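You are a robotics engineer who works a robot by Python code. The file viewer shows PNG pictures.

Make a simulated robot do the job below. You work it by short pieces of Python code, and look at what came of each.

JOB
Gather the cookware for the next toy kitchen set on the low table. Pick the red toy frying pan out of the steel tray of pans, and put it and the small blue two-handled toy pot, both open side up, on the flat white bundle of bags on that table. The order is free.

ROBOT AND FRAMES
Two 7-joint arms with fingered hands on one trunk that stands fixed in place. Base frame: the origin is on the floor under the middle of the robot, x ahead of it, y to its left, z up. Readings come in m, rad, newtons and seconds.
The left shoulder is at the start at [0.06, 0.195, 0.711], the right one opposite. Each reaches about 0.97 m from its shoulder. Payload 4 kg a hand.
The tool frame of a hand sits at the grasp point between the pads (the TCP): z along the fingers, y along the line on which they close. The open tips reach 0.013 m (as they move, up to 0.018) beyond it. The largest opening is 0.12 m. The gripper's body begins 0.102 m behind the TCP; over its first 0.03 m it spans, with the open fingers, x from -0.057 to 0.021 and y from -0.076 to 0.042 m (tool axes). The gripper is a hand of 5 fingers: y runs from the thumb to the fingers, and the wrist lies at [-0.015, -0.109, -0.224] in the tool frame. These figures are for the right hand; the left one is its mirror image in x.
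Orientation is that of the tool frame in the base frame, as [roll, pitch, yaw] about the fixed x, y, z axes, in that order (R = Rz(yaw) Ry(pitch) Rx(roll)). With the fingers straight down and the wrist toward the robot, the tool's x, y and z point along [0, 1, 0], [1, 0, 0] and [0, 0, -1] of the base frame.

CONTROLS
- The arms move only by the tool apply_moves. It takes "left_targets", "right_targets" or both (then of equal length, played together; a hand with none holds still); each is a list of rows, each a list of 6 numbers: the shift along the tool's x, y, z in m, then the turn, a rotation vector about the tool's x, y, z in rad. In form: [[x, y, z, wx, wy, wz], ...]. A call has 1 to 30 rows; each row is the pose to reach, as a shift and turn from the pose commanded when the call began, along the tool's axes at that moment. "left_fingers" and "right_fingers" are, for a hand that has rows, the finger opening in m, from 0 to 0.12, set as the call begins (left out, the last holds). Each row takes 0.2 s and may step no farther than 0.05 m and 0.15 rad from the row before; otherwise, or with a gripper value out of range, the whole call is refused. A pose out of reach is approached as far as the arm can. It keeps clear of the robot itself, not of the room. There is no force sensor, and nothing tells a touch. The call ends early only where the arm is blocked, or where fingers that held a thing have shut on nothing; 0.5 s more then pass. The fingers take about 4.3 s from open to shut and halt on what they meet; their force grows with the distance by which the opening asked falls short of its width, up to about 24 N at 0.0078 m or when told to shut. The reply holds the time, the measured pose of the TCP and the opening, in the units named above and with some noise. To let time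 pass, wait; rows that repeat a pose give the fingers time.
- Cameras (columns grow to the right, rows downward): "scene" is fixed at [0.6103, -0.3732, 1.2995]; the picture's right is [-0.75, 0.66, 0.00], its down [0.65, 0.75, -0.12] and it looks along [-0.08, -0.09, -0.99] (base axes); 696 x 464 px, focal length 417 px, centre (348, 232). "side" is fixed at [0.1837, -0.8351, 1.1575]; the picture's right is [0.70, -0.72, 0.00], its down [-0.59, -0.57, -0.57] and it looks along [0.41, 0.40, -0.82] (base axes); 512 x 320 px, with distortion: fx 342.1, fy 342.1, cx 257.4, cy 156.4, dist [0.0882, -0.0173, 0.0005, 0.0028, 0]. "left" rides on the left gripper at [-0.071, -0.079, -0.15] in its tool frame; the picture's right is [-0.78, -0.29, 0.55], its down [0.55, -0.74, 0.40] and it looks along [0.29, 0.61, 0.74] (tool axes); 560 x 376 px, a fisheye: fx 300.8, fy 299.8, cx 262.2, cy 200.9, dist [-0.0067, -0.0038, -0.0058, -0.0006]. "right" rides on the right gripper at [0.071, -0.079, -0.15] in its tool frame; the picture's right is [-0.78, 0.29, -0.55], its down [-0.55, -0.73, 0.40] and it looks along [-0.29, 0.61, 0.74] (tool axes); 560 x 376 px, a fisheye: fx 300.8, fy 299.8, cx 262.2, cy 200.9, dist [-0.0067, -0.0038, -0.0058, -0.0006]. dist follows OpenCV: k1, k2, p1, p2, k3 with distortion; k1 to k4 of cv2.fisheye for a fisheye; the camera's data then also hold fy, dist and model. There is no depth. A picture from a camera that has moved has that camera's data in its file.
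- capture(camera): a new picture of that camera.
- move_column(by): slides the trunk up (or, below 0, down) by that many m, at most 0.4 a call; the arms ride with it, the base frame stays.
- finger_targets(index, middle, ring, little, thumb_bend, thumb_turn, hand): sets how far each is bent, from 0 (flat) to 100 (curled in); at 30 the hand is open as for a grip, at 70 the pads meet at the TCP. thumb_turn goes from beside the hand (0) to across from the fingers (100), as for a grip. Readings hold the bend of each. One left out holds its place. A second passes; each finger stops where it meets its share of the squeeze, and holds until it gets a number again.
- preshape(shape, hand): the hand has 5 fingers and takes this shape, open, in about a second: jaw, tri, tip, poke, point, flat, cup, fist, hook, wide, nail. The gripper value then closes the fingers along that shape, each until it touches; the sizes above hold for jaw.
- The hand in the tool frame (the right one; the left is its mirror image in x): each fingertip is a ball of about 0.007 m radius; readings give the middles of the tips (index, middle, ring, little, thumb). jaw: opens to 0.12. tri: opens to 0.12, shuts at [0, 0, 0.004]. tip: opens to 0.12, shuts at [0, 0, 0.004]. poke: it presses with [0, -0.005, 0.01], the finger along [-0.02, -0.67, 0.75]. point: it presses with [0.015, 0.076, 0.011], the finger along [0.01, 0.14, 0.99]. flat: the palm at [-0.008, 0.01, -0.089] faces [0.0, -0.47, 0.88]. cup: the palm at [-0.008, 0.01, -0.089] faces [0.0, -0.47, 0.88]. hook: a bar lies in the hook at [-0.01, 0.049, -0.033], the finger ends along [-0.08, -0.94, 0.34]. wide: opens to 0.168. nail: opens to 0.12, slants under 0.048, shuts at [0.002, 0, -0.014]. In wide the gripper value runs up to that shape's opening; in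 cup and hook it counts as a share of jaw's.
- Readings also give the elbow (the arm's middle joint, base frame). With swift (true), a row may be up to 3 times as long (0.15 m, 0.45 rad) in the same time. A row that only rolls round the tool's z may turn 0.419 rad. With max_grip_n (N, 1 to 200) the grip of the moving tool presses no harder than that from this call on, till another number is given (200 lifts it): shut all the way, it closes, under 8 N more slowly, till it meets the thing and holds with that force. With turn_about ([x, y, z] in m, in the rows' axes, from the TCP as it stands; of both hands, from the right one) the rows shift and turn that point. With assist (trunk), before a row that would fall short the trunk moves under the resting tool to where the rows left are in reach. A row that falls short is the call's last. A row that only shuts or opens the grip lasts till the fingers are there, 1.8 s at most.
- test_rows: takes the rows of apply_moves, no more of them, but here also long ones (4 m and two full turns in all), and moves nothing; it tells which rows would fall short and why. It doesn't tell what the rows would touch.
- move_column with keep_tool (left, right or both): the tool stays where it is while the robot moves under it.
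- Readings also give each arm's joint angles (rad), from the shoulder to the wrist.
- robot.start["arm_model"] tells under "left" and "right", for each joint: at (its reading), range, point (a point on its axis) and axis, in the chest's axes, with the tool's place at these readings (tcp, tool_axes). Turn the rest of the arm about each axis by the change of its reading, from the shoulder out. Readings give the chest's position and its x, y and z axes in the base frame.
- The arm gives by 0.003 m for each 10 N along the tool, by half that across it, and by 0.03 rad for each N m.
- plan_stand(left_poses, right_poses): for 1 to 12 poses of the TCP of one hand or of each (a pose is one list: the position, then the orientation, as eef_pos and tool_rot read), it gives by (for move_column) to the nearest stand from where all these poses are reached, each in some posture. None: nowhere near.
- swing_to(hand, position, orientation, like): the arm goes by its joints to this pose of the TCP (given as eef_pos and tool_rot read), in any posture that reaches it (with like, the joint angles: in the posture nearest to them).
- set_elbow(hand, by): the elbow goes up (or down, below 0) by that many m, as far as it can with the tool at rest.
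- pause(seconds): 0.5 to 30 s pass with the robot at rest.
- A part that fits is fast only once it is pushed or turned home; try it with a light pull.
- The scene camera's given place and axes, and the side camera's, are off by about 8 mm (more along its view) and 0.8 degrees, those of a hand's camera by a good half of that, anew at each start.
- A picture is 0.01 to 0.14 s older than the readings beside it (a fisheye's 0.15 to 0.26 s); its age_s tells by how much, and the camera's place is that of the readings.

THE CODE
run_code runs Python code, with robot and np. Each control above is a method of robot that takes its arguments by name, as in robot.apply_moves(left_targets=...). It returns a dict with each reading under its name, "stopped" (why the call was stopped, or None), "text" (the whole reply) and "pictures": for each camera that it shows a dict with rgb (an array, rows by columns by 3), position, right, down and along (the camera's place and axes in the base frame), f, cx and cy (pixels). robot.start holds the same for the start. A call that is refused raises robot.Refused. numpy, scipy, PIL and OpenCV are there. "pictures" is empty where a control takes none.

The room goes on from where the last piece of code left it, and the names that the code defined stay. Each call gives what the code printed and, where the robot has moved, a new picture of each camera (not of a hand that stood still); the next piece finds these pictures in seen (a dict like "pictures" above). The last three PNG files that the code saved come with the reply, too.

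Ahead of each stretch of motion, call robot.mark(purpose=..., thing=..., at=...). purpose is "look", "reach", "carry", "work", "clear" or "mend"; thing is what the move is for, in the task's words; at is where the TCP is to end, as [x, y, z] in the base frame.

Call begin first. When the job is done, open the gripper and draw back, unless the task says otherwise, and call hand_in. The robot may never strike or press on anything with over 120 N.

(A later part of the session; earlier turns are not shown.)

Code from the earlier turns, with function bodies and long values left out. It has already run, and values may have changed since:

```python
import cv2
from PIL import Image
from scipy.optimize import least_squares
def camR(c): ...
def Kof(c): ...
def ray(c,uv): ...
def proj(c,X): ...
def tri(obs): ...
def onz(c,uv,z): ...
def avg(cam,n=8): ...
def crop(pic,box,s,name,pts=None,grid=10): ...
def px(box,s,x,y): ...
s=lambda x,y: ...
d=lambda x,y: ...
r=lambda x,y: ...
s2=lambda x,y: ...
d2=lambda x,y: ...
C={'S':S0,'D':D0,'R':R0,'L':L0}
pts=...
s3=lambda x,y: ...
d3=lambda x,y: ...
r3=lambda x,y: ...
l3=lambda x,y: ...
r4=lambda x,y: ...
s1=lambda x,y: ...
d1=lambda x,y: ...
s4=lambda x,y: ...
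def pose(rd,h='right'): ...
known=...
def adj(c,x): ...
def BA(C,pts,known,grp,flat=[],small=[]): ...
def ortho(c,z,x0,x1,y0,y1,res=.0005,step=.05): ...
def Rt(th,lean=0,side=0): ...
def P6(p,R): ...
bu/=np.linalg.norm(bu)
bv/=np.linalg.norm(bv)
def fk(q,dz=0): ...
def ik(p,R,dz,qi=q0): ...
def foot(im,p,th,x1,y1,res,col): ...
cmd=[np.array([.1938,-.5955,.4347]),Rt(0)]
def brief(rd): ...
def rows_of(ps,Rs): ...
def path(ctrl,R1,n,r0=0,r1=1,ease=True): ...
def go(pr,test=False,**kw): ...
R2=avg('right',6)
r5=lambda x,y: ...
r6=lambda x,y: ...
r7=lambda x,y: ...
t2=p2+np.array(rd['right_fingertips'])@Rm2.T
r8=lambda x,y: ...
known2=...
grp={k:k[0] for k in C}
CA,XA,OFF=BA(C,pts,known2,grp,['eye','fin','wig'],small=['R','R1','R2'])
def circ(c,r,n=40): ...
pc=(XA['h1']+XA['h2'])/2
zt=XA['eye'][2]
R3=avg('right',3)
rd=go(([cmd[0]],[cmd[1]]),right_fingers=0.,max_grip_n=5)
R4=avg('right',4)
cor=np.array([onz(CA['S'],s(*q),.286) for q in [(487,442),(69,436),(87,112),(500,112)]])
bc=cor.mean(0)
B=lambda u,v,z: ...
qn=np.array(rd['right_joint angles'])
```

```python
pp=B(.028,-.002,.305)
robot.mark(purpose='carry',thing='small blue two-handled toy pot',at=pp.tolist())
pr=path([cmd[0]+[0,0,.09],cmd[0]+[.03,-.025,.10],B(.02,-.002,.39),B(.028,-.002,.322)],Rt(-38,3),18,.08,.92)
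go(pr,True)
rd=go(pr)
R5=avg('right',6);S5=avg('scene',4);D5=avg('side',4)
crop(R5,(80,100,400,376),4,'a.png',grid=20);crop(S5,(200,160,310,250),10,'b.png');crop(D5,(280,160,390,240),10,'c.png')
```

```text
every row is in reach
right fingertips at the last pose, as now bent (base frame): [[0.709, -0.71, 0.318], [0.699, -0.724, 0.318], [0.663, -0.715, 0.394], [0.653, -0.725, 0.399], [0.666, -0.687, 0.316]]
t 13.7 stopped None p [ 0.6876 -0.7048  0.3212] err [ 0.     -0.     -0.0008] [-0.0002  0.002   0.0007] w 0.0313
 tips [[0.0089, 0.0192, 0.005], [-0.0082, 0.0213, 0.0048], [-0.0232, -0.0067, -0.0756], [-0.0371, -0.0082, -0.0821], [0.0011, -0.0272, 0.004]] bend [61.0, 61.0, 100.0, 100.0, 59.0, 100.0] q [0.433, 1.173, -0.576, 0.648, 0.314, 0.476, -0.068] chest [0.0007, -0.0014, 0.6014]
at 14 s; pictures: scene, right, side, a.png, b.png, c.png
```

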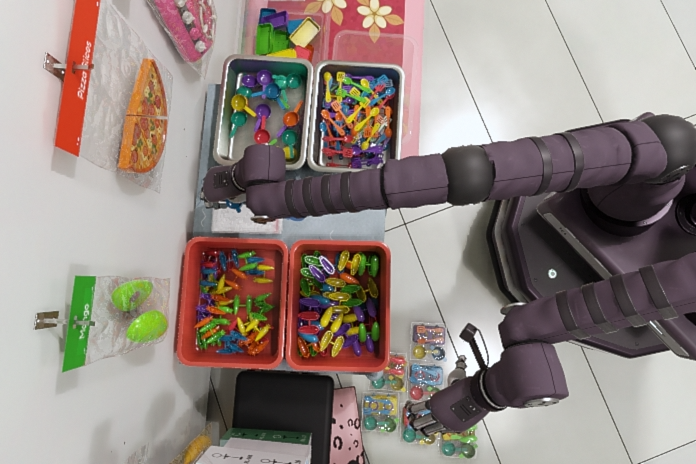

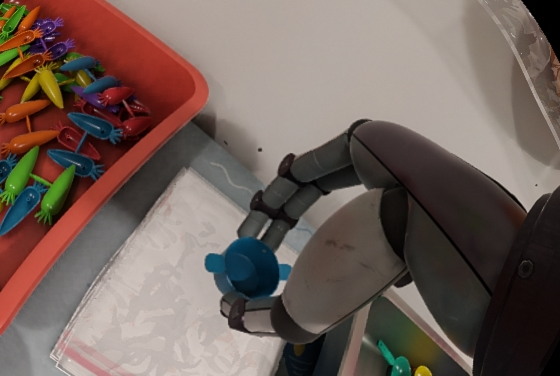

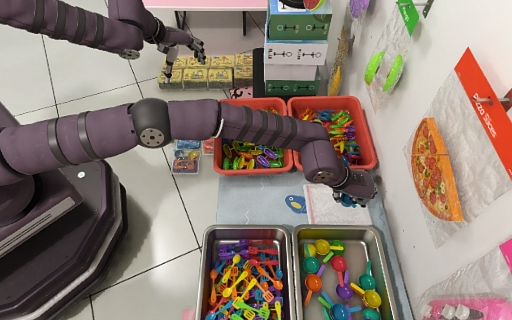

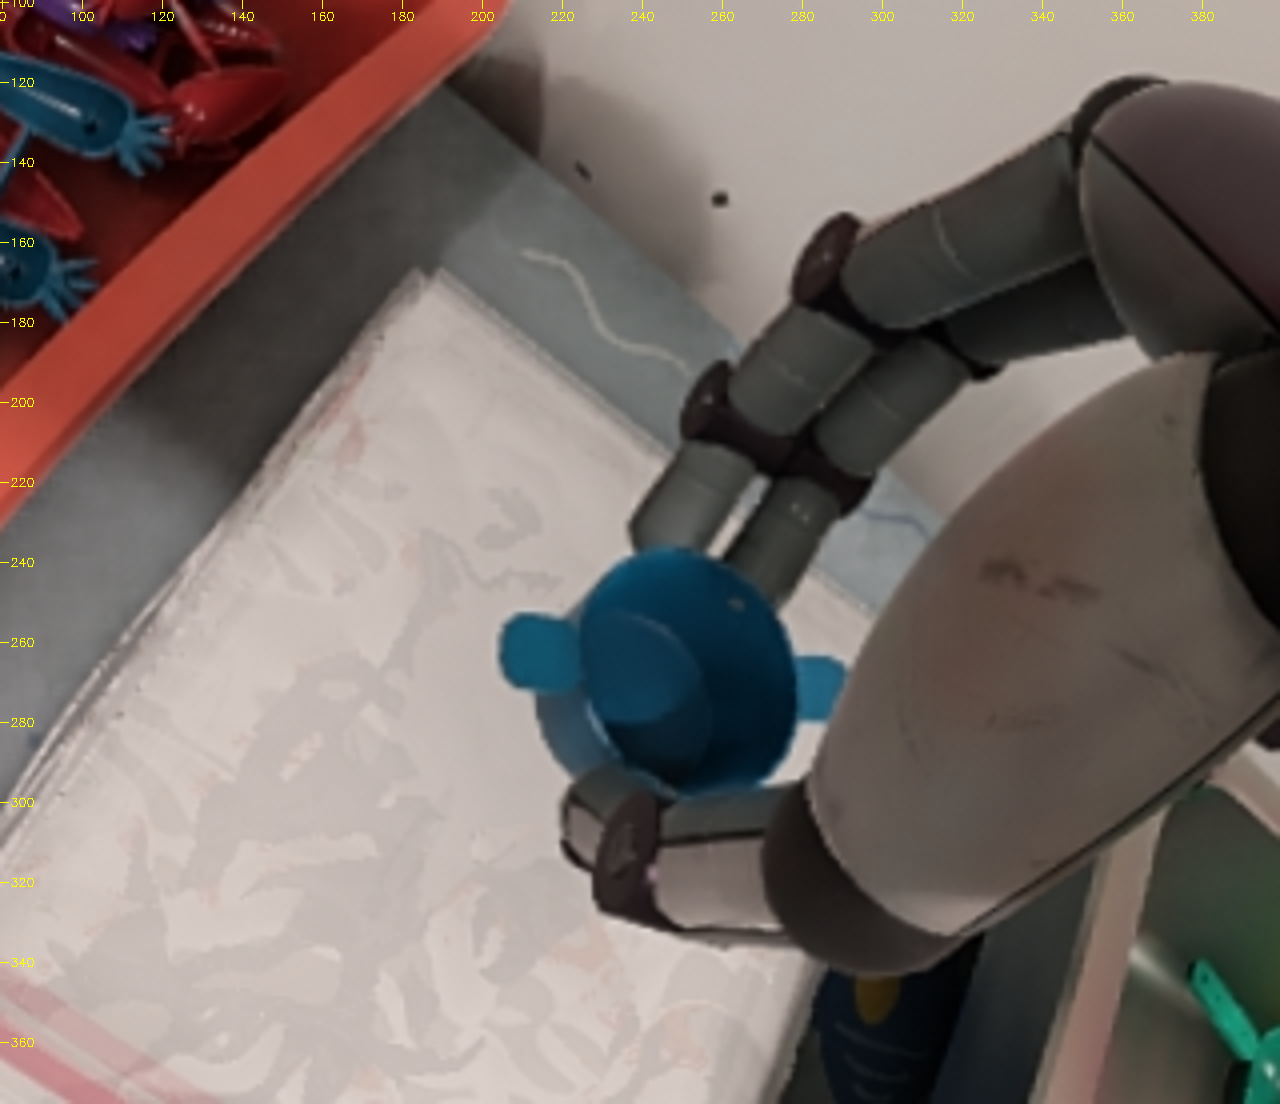

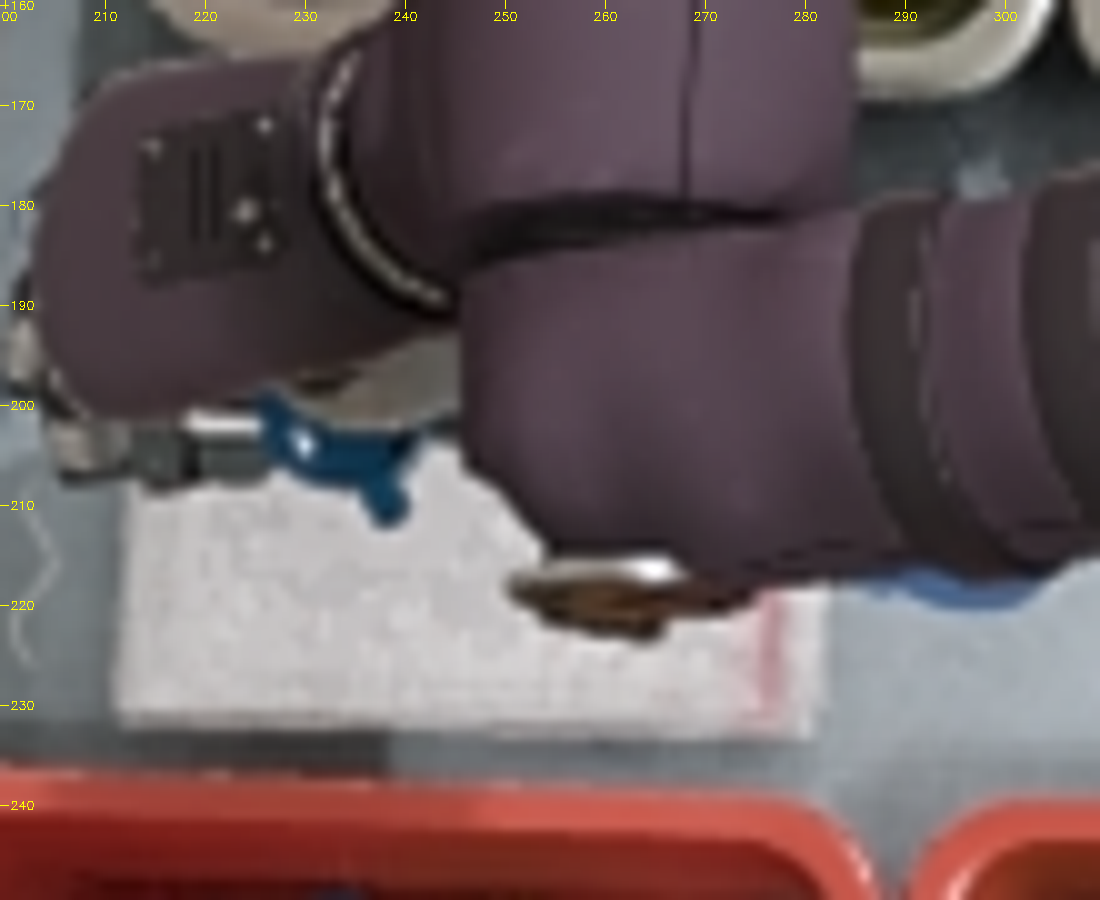

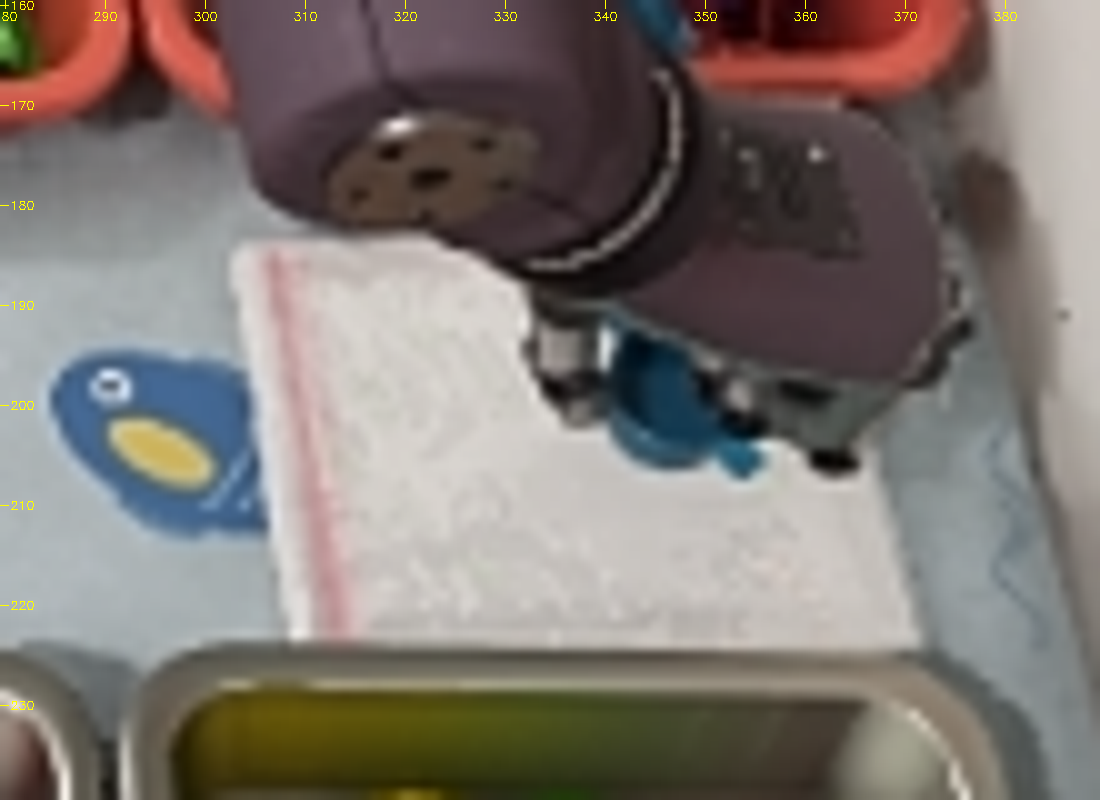

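```python
r9=lambda x,y:px((80,100),4,x,y)
C['R5']=R5
pts['b2']['R5']=r9(430,268)
pts['w2a']={'S':s(18,400),'D':d(1123,156),'R5':r9(525,254)}
pts['w2b']={'S':s(31,339),'D':d(1128,208),'R5':r9(605,340)}
pts['wdot']={'D':d(1234,185),'R':r(1216,229),'R1':r7(660,275),'R5':r9(720,199)}
pts['fin2']={'S':s(261,73),'R5':r9(878,985)}
grp={k:k[0] for k in C}
CA,XA,OFF=BA(C,pts,known2,grp,['eye','fin','wig','w2a','w2b'],small=['R','R1','R2','R5'])
for k in ['eye','h1','h2','b1','b2','w2a','w2b','wdot','fin2','red','redtip']: print(k,XA[k].round(4),[np.round(proj(CA[c],XA[k])[0]-u,1).tolist() for c,u in pts[k].items()])
# red stripe u position per camera against assumed height
from scipy.ndimage import map_coordinates
for z in [.282,.286,.290,.294]:
    out=[]
    for k in ['S','D','R','R1','R2','R5']:
        us=np.arange(-.082,-.05,.0003);vs=np.arange(.035,.058,.002) if k=='R5' else np.arange(-.03,0.,.002)
        X=np.array([B(u,v,z) for u in us for v in vs]);uv=proj(CA[k],X);im=C[k]['rgb'].astype(float)
        f=map_coordinates(im[...,0]-im[...,1],[uv[:,1],uv[:,0]],order=1).reshape(len(us),-1).mean(1)
        w=np.clip(f-(f.max()+np.median(f))/2,0,None);out.append((k,round((w@us)/w.sum(),4)))
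    print(z,out)
crop(R5,(40,290,150,376),10,'a.png');crop(R3,(360,265,460,376),9,'b.png')
```

```text
rms 0.45340606185055254
{'D': [-0.0037, -0.0006, -0.0012, 0.004, 0.0082, -0.0077], 'L': [-0.0001, -0.0017, -0.0031, 0.0029, 0.0003, 0.0015], 'R': [0.0013, 0.0007, -0.0015, 0.0, 0.0061, -0.0037], 'S': [0.0001, -0.0027, 0.0085, 0.0048, -0.0008, 0.0131]}
eye [ 0.5908 -0.5806  0.2837] [[-0.0, 0.2], [-0.0, -0.0], [-0.0, 0.2]]
h1 [ 0.4629 -0.4988  0.3045] [[0.0, -0.0], [0.1, -0.3], [0.4, -0.0], [-0.3, -0.0], [-0.1, 0.1]]
h2 [ 0.5068 -0.5235  0.3048] [[-0.1, 0.1], [0.0, -0.1], [-0.1, -0.0], [0.1, -0.2], [-0.1, 0.1]]
b1 [ 0.6498 -0.578   0.2882] [[-0.1, -0.3], [0.2, -0.0], [-0.2, -0.1], [-0.2, -0.1]]
b2 [ 0.7738 -0.6928  0.2892] [[-0.1, -0.6], [0.1, -0.1], [0.8, 0.2], [0.4, -0.0], [-0.5, 0.0]]
w2a [ 0.7822 -0.7191  0.2836] [[-0.4, -0.0], [-0.2, -0.2], [0.0, 0.1]]
w2b [ 0.7622 -0.7339  0.2834] [[-0.0, 0.3], [-0.4, -0.2], [0.2, -0.0]]
wdot [ 0.789  -0.7609  0.3016] [[-0.1, 0.0], [-0.2, 0.0], [0.0, 0.1], [0.1, -0.1]]
fin2 [ 0.6189 -0.7589  0.2775] [[0.5, -0.1], [0.0, -0.1]]
red [ 0.5287 -0.7883  0.3001] [[-0.1, 0.0], [-0.1, -0.1], [0.1, 0.1]]
redtip [ 0.4904 -0.826   0.3005] [[0.1, 0.0], [0.1, -0.0]]
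0.282 [('S', np.float64(-0.0732)), ('D', np.float64(-0.0731)), ('R', np.float64(-0.065)), ('R1', np.float64(-0.0625)), ('R2', np.float64(-0.0632)), ('R5', np.float64(-0.0717))]
0.286 [('S', np.float64(-0.0739)), ('D', np.float64(-0.074)), ('R', np.float64(-0.0693)), ('R1', np.float64(-0.0682)), ('R2', np.float64(-0.0685)), ('R5', np.float64(-0.0715))]
0.29 [('S', np.float64(-0.0746)), ('D', np.float64(-0.0749)), ('R', np.float64(-0.0737)), ('R1', np.float64(-0.074)), ('R2', np.float64(-0.0737)), ('R5', np.float64(-0.0714))]
0.294 [('S', np.float64(-0.0754)), ('D', np.float64(-0.0757)), ('R', np.float64(-0.0778)), ('R1', np.float64(-0.0787)), ('R2', np.float64(-0.0788)), ('R5', np.float64(-0.0713))]
at 14 s; pictures: a.png, b.png
```

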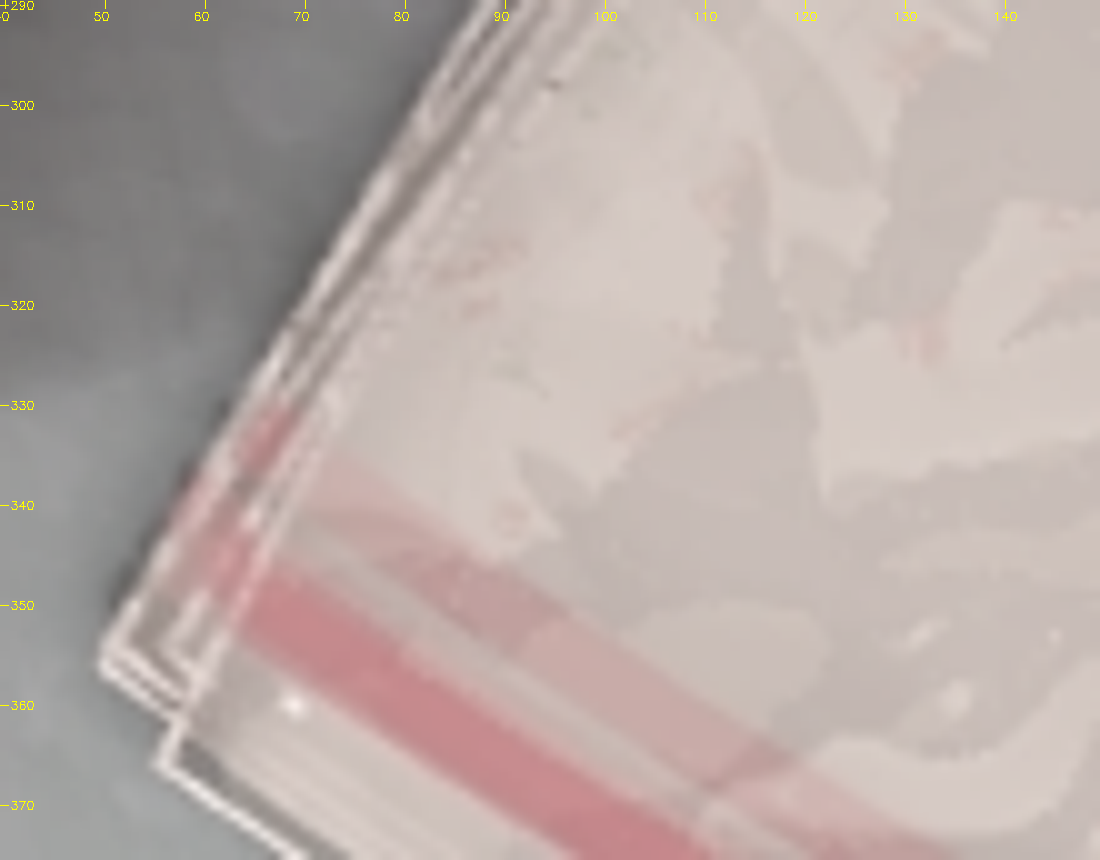

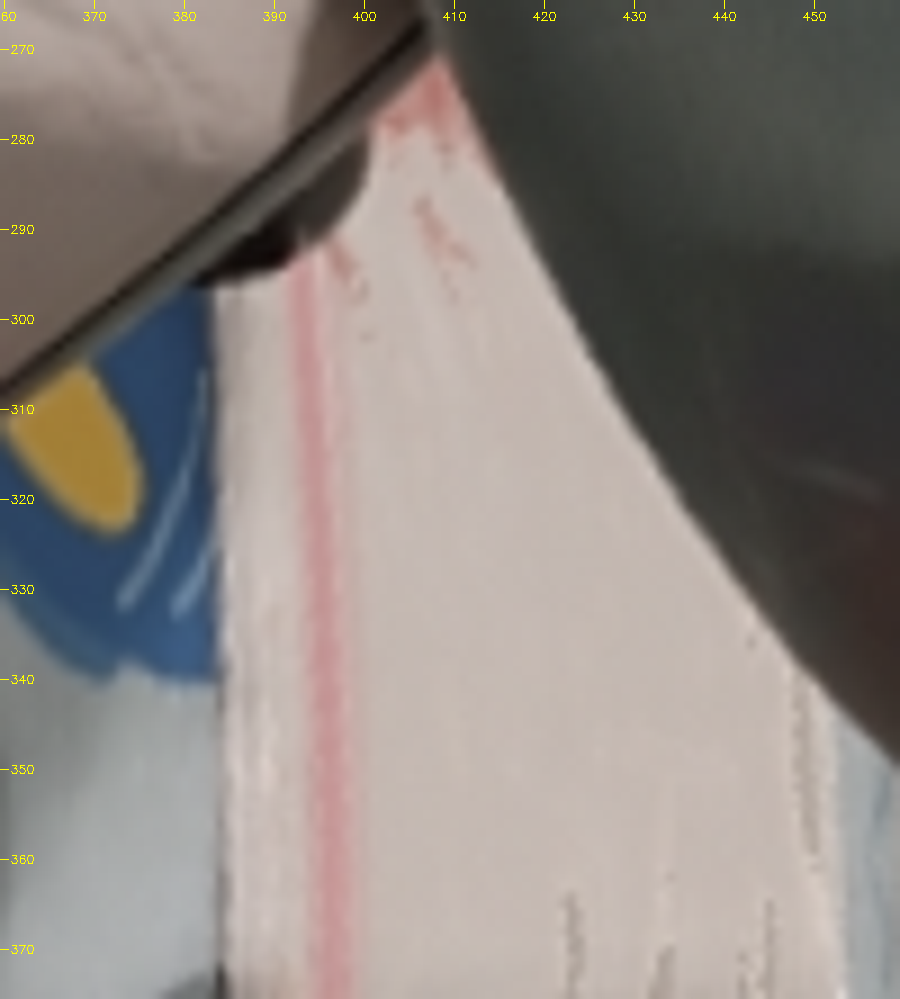

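```python
pp=np.r_[cmd[0][:2],.3078]
robot.mark(purpose='carry',thing='small blue two-handled toy pot',at=pp.tolist())
rd=go(path([pp],cmd[1],3))
R6=avg('right',4)
robot.mark(purpose='clear',thing='small blue two-handled toy pot',at=pp.tolist())
rd=go(([cmd[0]],[cmd[1]]),right_fingers=.052)
R7=avg('right',4);D7=avg('side',4)
crop(R6,(180,180,320,340),6,'a.png');crop(R7,(180,180,320,340),6,'b.png');crop(D7,(280,160,390,240),10,'c.png')
```

```text
t 14.8 stopped None p [ 0.6872 -0.7044  0.3067] err [-0.0004  0.0004 -0.0011] [-0.0022  0.0008  0.0036] w 0.0313
 tips [[0.0089, 0.0192, 0.005], [-0.0082, 0.0213, 0.0048], [-0.0232, -0.0067, -0.0756], [-0.0371, -0.0082, -0.0821], [0.0011, -0.0272, 0.004]] bend [61.0, 61.0, 100.0, 100.0, 59.0, 100.0] q [0.447, 1.199, -0.569, 0.63, 0.311, 0.463, -0.063] chest [0.0007, -0.0015, 0.6014]
t 16.0 stopped None p [ 0.6868 -0.7053  0.307 ] err [-0.0008 -0.0005 -0.0008] [0.0008 0.0018 0.0047] w 0.053
 tips [[0.0083, 0.034, 0.0052], [-0.0083, 0.0336, 0.0045], [-0.0243, -0.0097, -0.0669], [-0.0367, -0.0101, -0.0742], [0.0007, -0.0347, 0.0043]] bend [52.0, 52.0, 96.0, 96.0, 52.0, 100.0] q [0.445, 1.199, -0.569, 0.632, 0.312, 0.463, -0.063] chest [0.0007, -0.0015, 0.6014]
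at 16 s; pictures: scene, right, side, a.png, b.png, c.png
```

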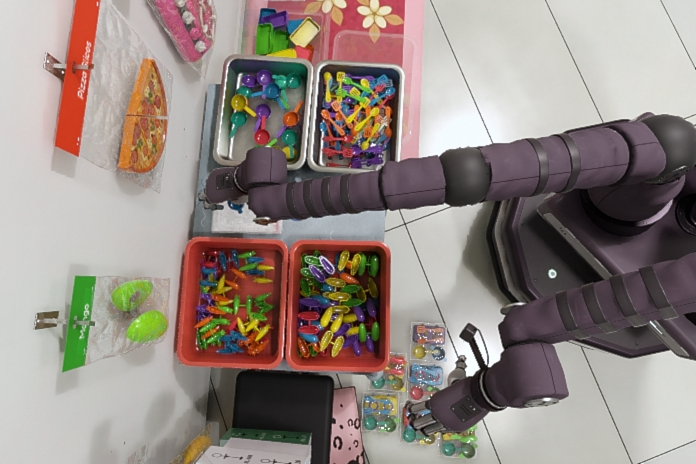

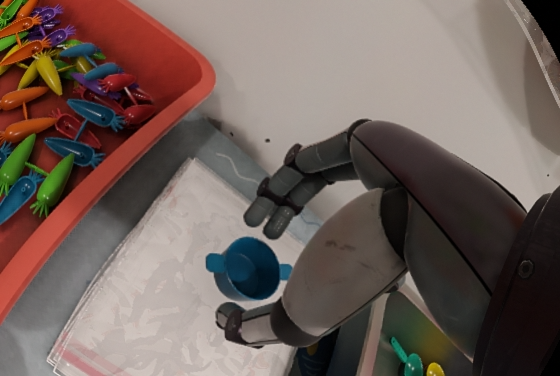

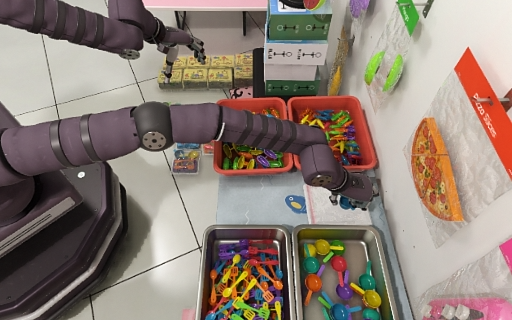

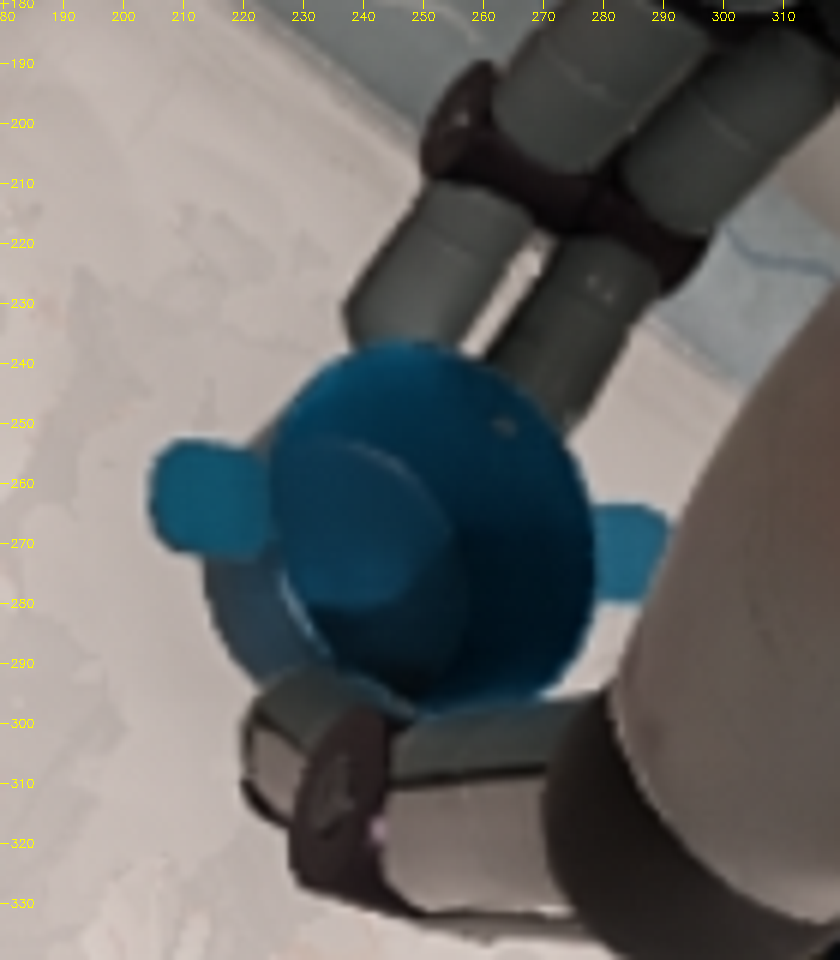

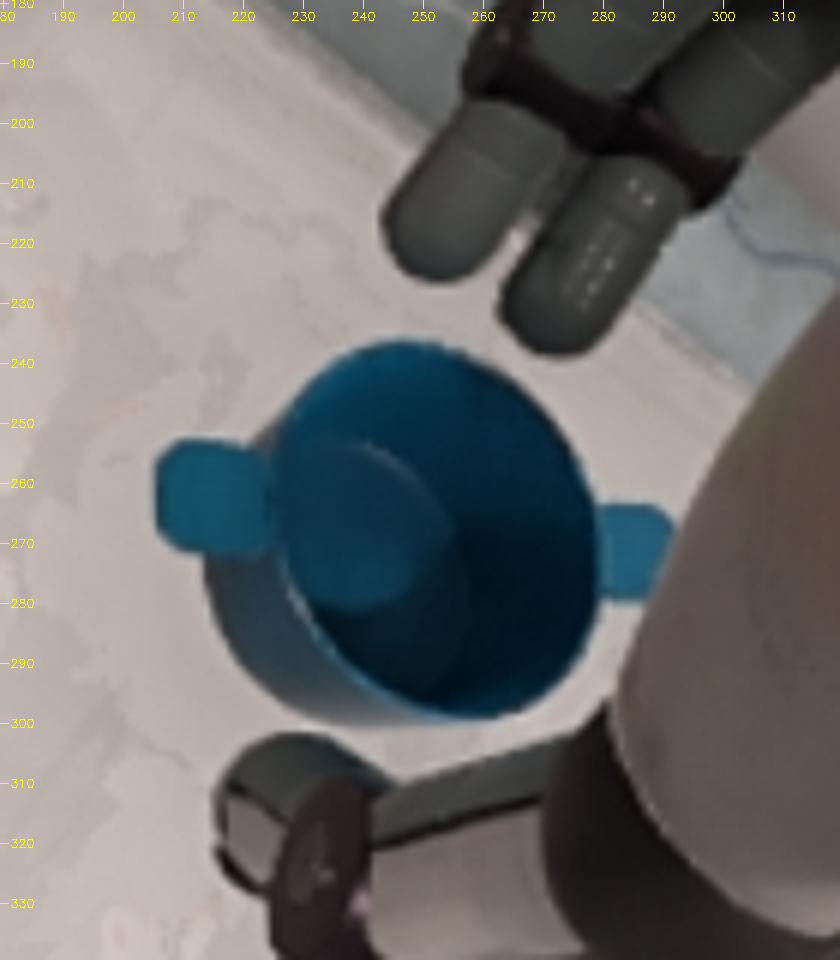

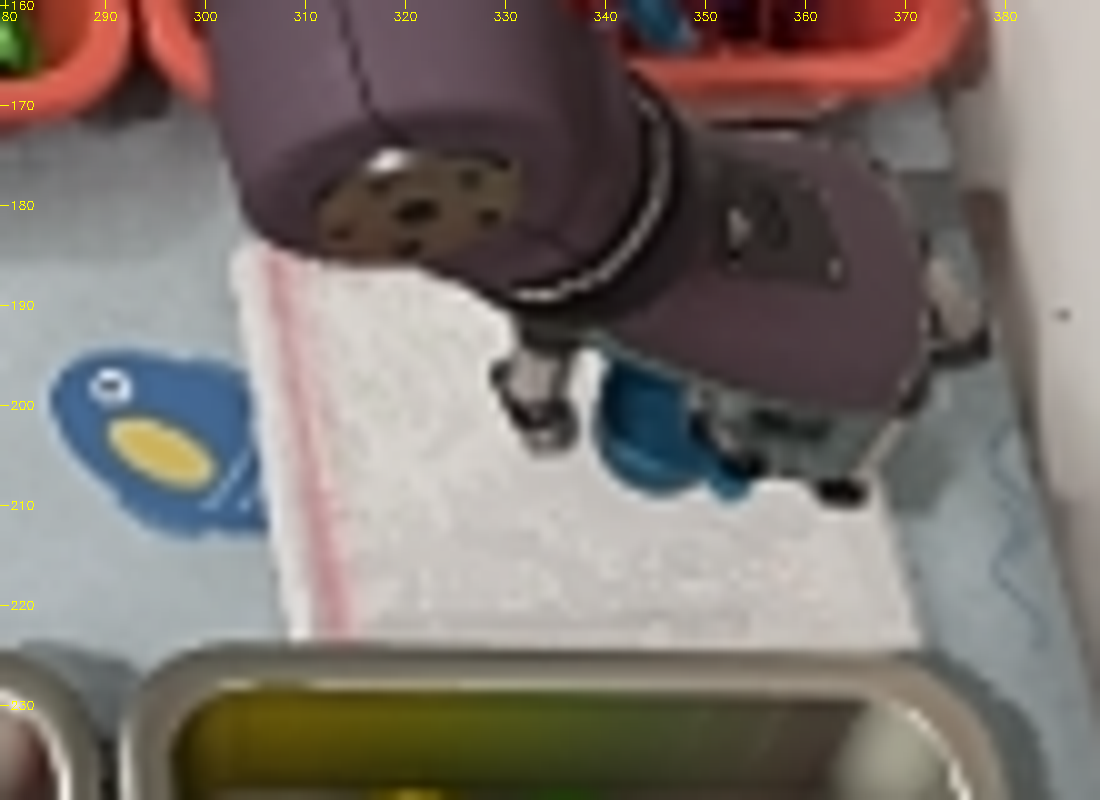

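```python
robot.mark(purpose='reach',thing='red toy frying pan',at=[.53,-.789,.299])
pr=path([cmd[0]+[0,0,.09],cmd[0]+[-.005,0,.125],[.535,-.786,.43],[.53,-.789,.41],[.53,-.789,.333]],Rt(-15,3),16,.2,.85)
print(pr[0].round(3))
go(pr,True)
rd=go(pr)
R8=avg('right',8);S8=avg('scene',4);D8=avg('side',4)
crop(R8,(120,160,340,376),5,'a.png',grid=20,pts=proj(adj(R8,OFF['R']),np.r_[circ(XA['red'],.0195),[XA[k] for k in ['redtip','greentip','yeltip','purtip','teal']]]));crop(D8,(280,160,420,320),7,'c.png')
```

```text
[[ 0.688 -0.705  0.315]
 [ 0.687 -0.705  0.327]
 [ 0.686 -0.705  0.343]
 [ 0.683 -0.707  0.363]
 [ 0.675 -0.711  0.383]
 [ 0.659 -0.719  0.399]
 [ 0.639 -0.73   0.41 ]
 [ 0.616 -0.742  0.415]
 [ 0.593 -0.754  0.416]
 [ 0.571 -0.766  0.412]
 [ 0.552 -0.777  0.402]
 [ 0.538 -0.785  0.387]
 [ 0.532 -0.788  0.368]
 [ 0.53  -0.789  0.352]
 [ 0.53  -0.789  0.34 ]
 [ 0.53  -0.789  0.333]]
every row is in reach
right fingertips at the last pose, as now bent (base frame): [[0.564, -0.789, 0.33], [0.561, -0.806, 0.33], [0.51, -0.809, 0.399], [0.507, -0.821, 0.406], [0.496, -0.779, 0.327]]
t 19.8 stopped None p [ 0.5304 -0.7892  0.333 ] err [ 0.0004 -0.0002  0.    ] [ 0.0028 -0.0001  0.002 ] w 0.0524
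 tips [[0.0083, 0.034, 0.0052], [-0.0075, 0.0324, 0.0054], [-0.0239, -0.0095, -0.0656], [-0.038, -0.0108, -0.0738], [0.0007, -0.0343, 0.0035]] bend [52.0, 53.0, 95.0, 96.0, 52.0, 100.0] q [0.874, 0.935, -0.129, 0.742, 0.534, 0.702, -1.042] chest [0.0004, -0.0017, 0.6013]
at 20 s; pictures: scene, right, side, a.png, c.png
```

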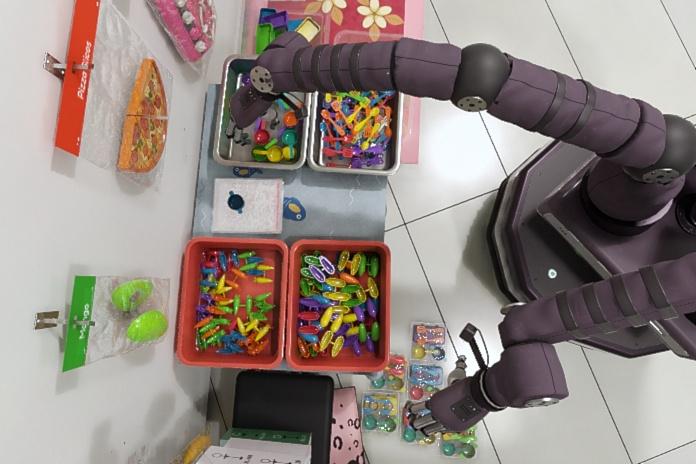

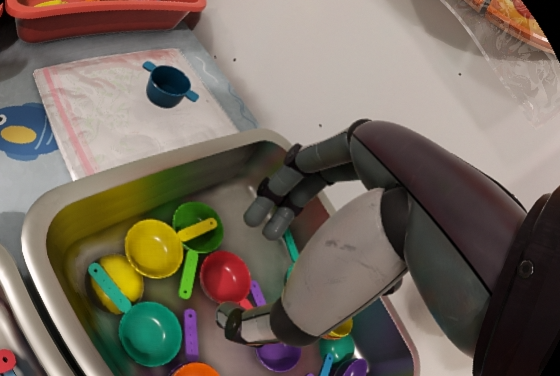

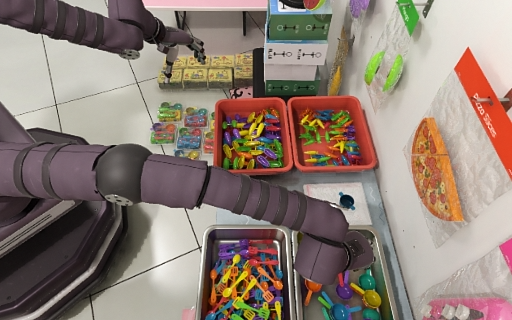

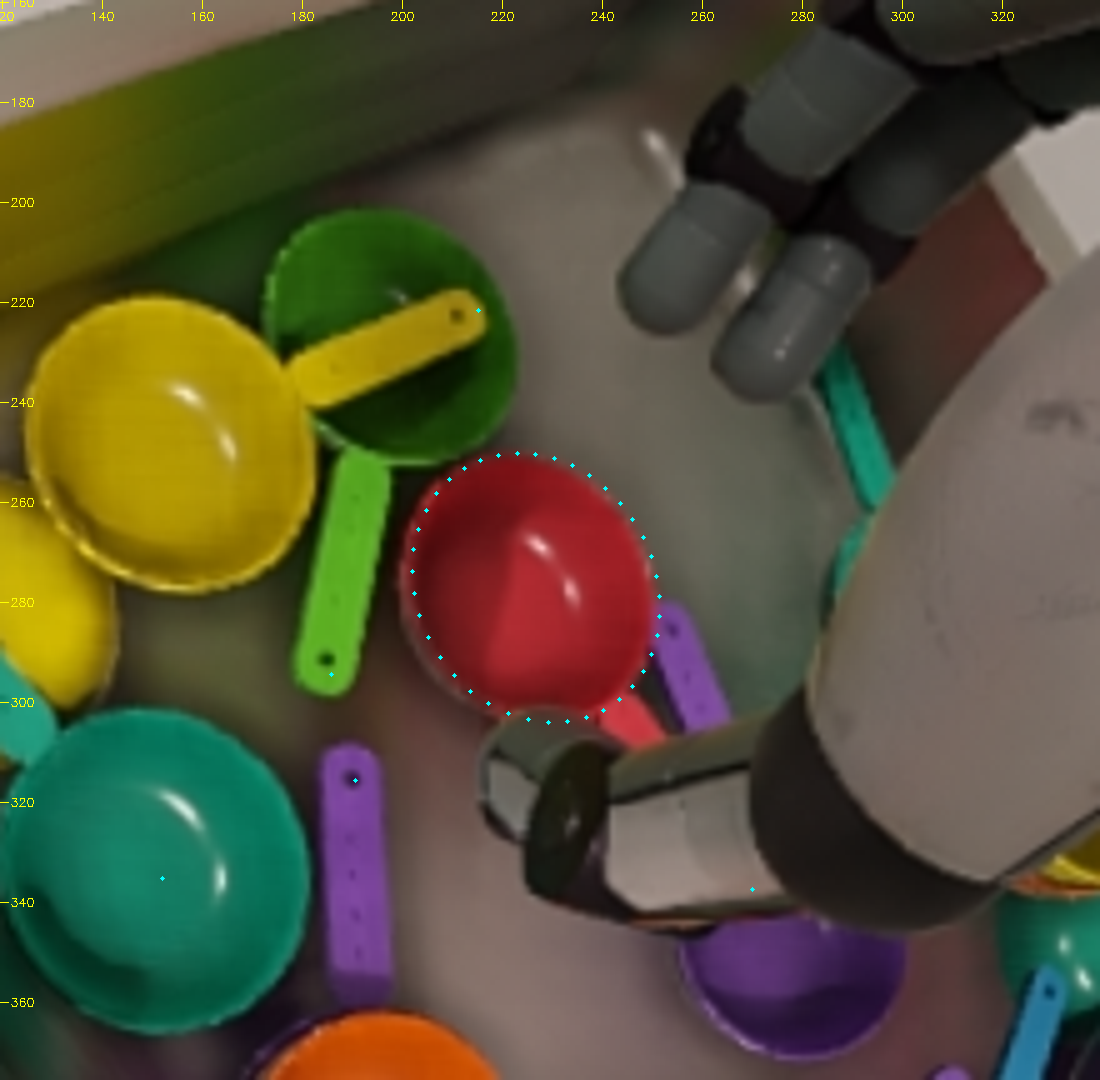

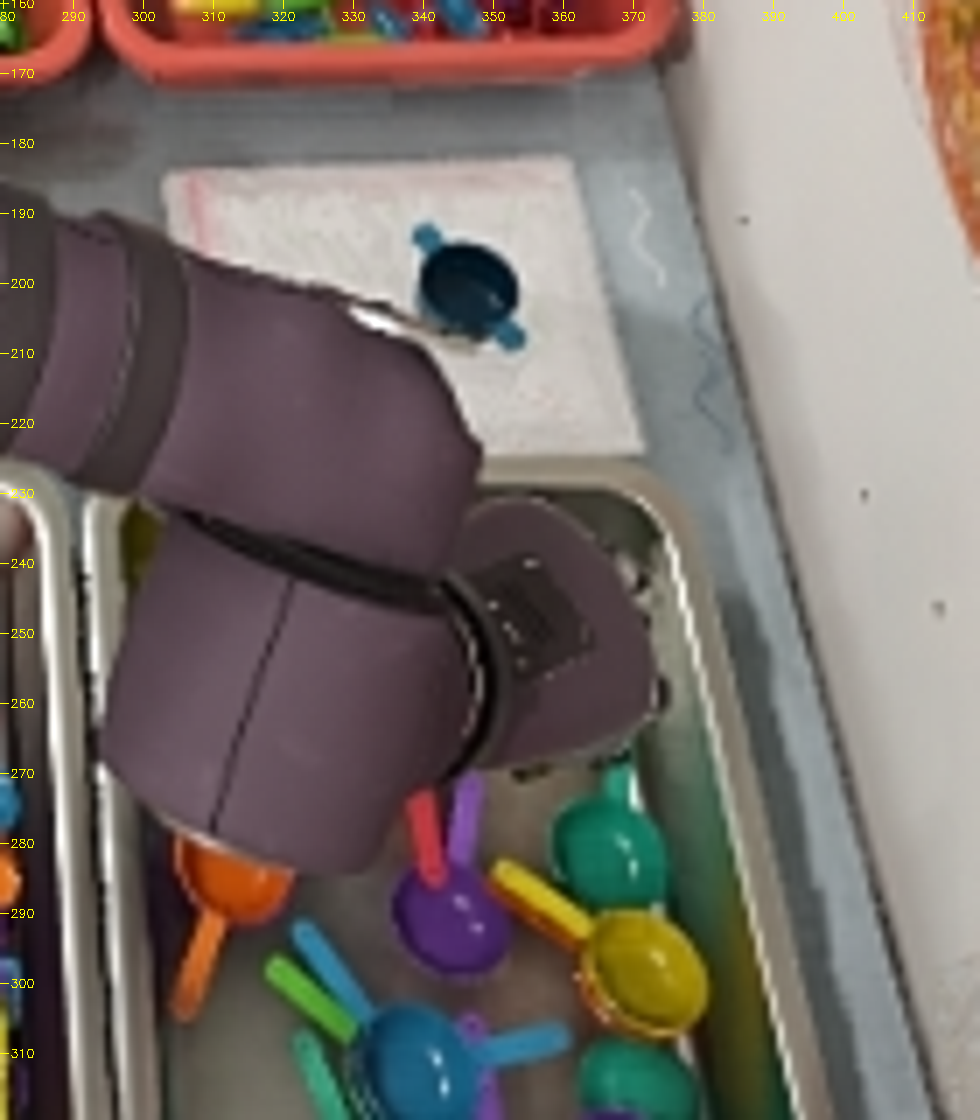

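```python
r10=lambda x,y:px((120,160),5,x,y)
C['R8']=R8; pts.pop('fin2',None)
def rimfit(c,uvs,z):
    Q=np.array([onz(c,u,z) for u in uvs]);so=least_squares(lambda x:np.hypot(Q[:,0]-x[0],Q[:,1]-x[1])-x[2],[*Q.mean(0)[:2],.02]);return so.x
c8=adj(R8,OFF['R'])
redrim=[r10(*q) for q in [(515,452),(440,482),(403,560),(425,645),(480,700),(620,697),(657,610),(625,510),(570,465)]]
tealrim=[r10(*q) for q in [(145,709),(250,745),(310,875),(270,985),(160,1032),(50,985),(3,865),(45,750)]]
yelrim=[r10(*q) for q in [(155,296),(260,335),(317,460),(280,550),(180,592),(75,545),(26,430),(65,335)]]
pts['yel']={'S':s2(535,707),'D':d2(330,266)}
for k,rim in [('red',redrim),('teal',tealrim),('yel',yelrim)]:
    x=rimfit(c8,rim,.299);print(k,x);pts[k]['R8']=proj(c8,[x[0],x[1],.299])[0]
pts['greentip']['R8']=r10(325,665);pts['purtip']['R8']=r10(351,776)
pts['fin']['R8']=np.array([18.,134.5]);pts['b2']['R8']=np.array([178.,47.5])
grp={k:k[0] for k in C}
CA,XA,OFF=BA(C,pts,known2,grp,['eye','fin','wig','w2a','w2b'],small=['R','R1','R2','R5','R8'])
for k in ['eye','fin','h1','h2','b2','red','redtip','teal','yel','greentip','purtip']: print(k,XA[k].round(4),[np.round(proj(CA[c],XA[k])[0]-u,1).tolist() for c,u in pts[k].items()])
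print(rimfit(adj(R8,OFF['R']),redrim,XA['red'][2]))
im=ortho(CA['R8'],XA['red'][2],.46,.60,-.86,-.72,.00016,.02)
for th,col in [(-15,(255,255,255)),(-21,(0,255,255))]:
    for t,rr in [([.0083,.0335,0],.0075),([-.008,.033,0],.0075),([.0005,-.034,0],.0085),([.0089,.021,0],.007),([-.008,.021,0],.007)]:
        Q=circ(XA['red']+Rt(th)@t,rr);cv2.polylines(im,[np.int32(np.stack([(-.72-Q[:,1])/.00016,(.6-Q[:,0])/.00016],1))],True,col,1)
Image.fromarray(im).save('a.png')
```

```text
red [ 0.52899367 -0.78807484  0.0198549 ]
teal [ 0.47962615 -0.74212003  0.01957343]
yel [ 0.53404916 -0.73410682  0.01990586]
rms 0.47050975615705004
{'D': [-0.0009, -0.0003, -0.0026, 0.0035, 0.0065, -0.0057], 'L': [-0.0004, -0.0016, -0.0024, 0.003, -0.0001, 0.002], 'R': [0.002, 0.0008, -0.0019, -0.0021, 0.004, -0.0028], 'S': [-0.0012, -0.0031, 0.0074, 0.0039, -0.0004, 0.0128]}
eye [ 0.5919 -0.5814  0.2809] [[-0.1, 0.2], [-0.0, -0.0], [-0.1, 0.3]]
fin [ 0.586  -0.6058  0.2807] [[-0.1, -0.0], [0.1, -0.0], [-0.0, 0.1], [0.1, 0.2], [-0.1, -0.1]]
h1 [ 0.4635 -0.4991  0.3025] [[0.0, -0.0], [0.1, -0.3], [0.4, -0.1], [-0.3, 0.0], [-0.0, 0.1]]
h2 [ 0.5077 -0.5241  0.3028] [[-0.2, 0.1], [0.0, -0.2], [-0.0, -0.1], [0.2, -0.2], [-0.2, 0.1]]
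b2 [ 0.7758 -0.6947  0.2851] [[-0.2, -0.6], [0.2, 0.1], [0.7, 0.4], [0.2, 0.2], [-0.4, 0.0], [-0.2, -0.2]]
red [ 0.5292 -0.79    0.2975] [[-0.1, -0.1], [-0.1, -0.1], [-0.0, 0.1], [-0.0, -0.0]]
redtip [ 0.491  -0.8277  0.2975] [[0.1, 0.0], [0.1, -0.0]]
teal [ 0.4793 -0.7438  0.296 ] [[0.2, 0.2], [0.1, -0.1], [0.0, 0.0]]
yel [ 0.5342 -0.7353  0.298 ] [[0.3, 0.4], [-0.1, -0.2], [0.1, 0.1]]
greentip [ 0.5103 -0.761   0.297 ] [[-0.0, 0.1], [0.0, 0.0], [-0.4, -0.8], [0.1, 0.1]]
purtip [ 0.4967 -0.7668  0.2963] [[0.0, -0.0], [-0.1, 0.1], [0.0, -0.0]]
[ 0.52900287 -0.78908599  0.02004229]
at 20 s; pictures: a.png
```

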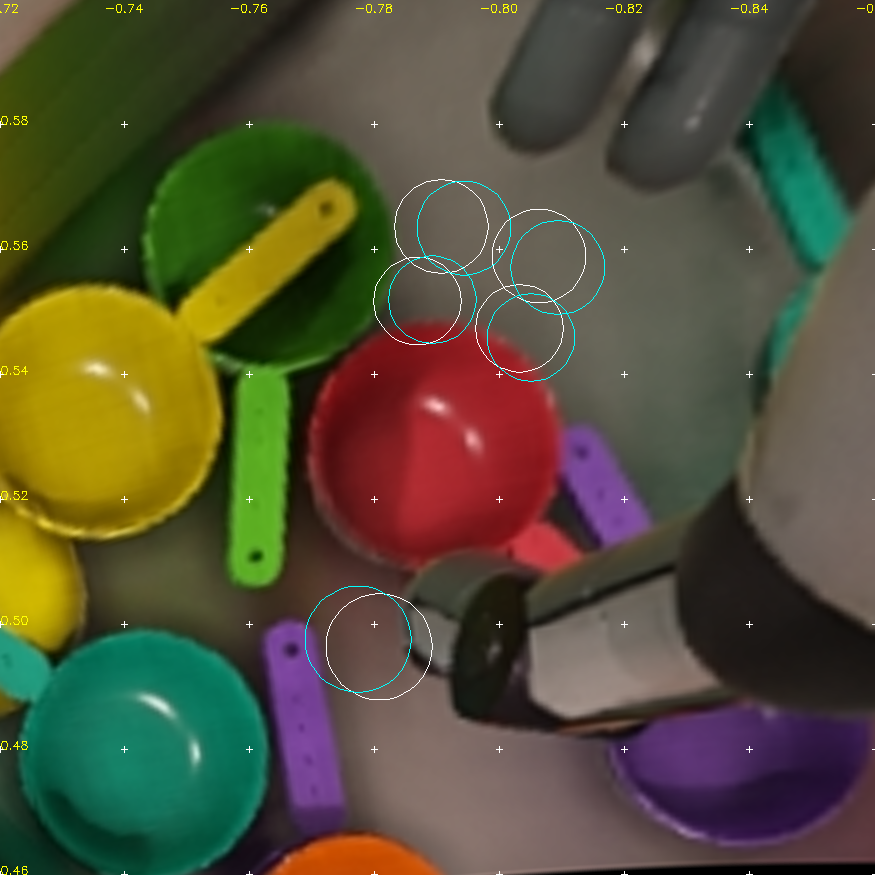

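```python
robot.mark(purpose='reach',thing='red toy frying pan',at=[.5298,-.7899,.299])
rd=go(path([[.5298,-.7899,.299]],Rt(-16.5,2.5),5,0,.6),right_fingers=.048)
R9=avg('right',6);S9=avg('scene',4)
c9=adj(R9,OFF['R']);p9,Rm9=pose(rd);t9=p9+np.array(rd['right_fingertips'])@Rm9.T;print(t9.round(4))
crop(R9,(170,170,330,350),6,'a.png',pts=proj(c9,np.r_[circ([.529,-.7891,.2975],.02),t9[[0,1,4]]]));crop(S9,(210,80,310,175),10,'b.png')
```

```text
t 21.2 stopped None p [ 0.53   -0.7889  0.2991] err [0.0002 0.001  0.0001] [-0.004   0.0029  0.002 ] w 0.0483
 tips [[0.009, 0.0307, 0.0048], [-0.0086, 0.0308, 0.005], [-0.0239, -0.0095, -0.0656], [-0.037, -0.011, -0.0734], [0.0, -0.0321, 0.0039]] bend [54.0, 54.0, 95.0, 96.0, 55.0, 100.0] q [0.887, 0.997, -0.12, 0.717, 0.538, 0.658, -1.04] chest [0.0004, -0.0017, 0.6013]
[[ 0.5622 -0.7891  0.2958]
 [ 0.5573 -0.806   0.2955]
 [ 0.511  -0.8084  0.3641]
 [ 0.5055 -0.8204  0.3718]
 [ 0.4995 -0.7798  0.2937]]
at 21 s; pictures: scene, right, side, a.png, b.png
```

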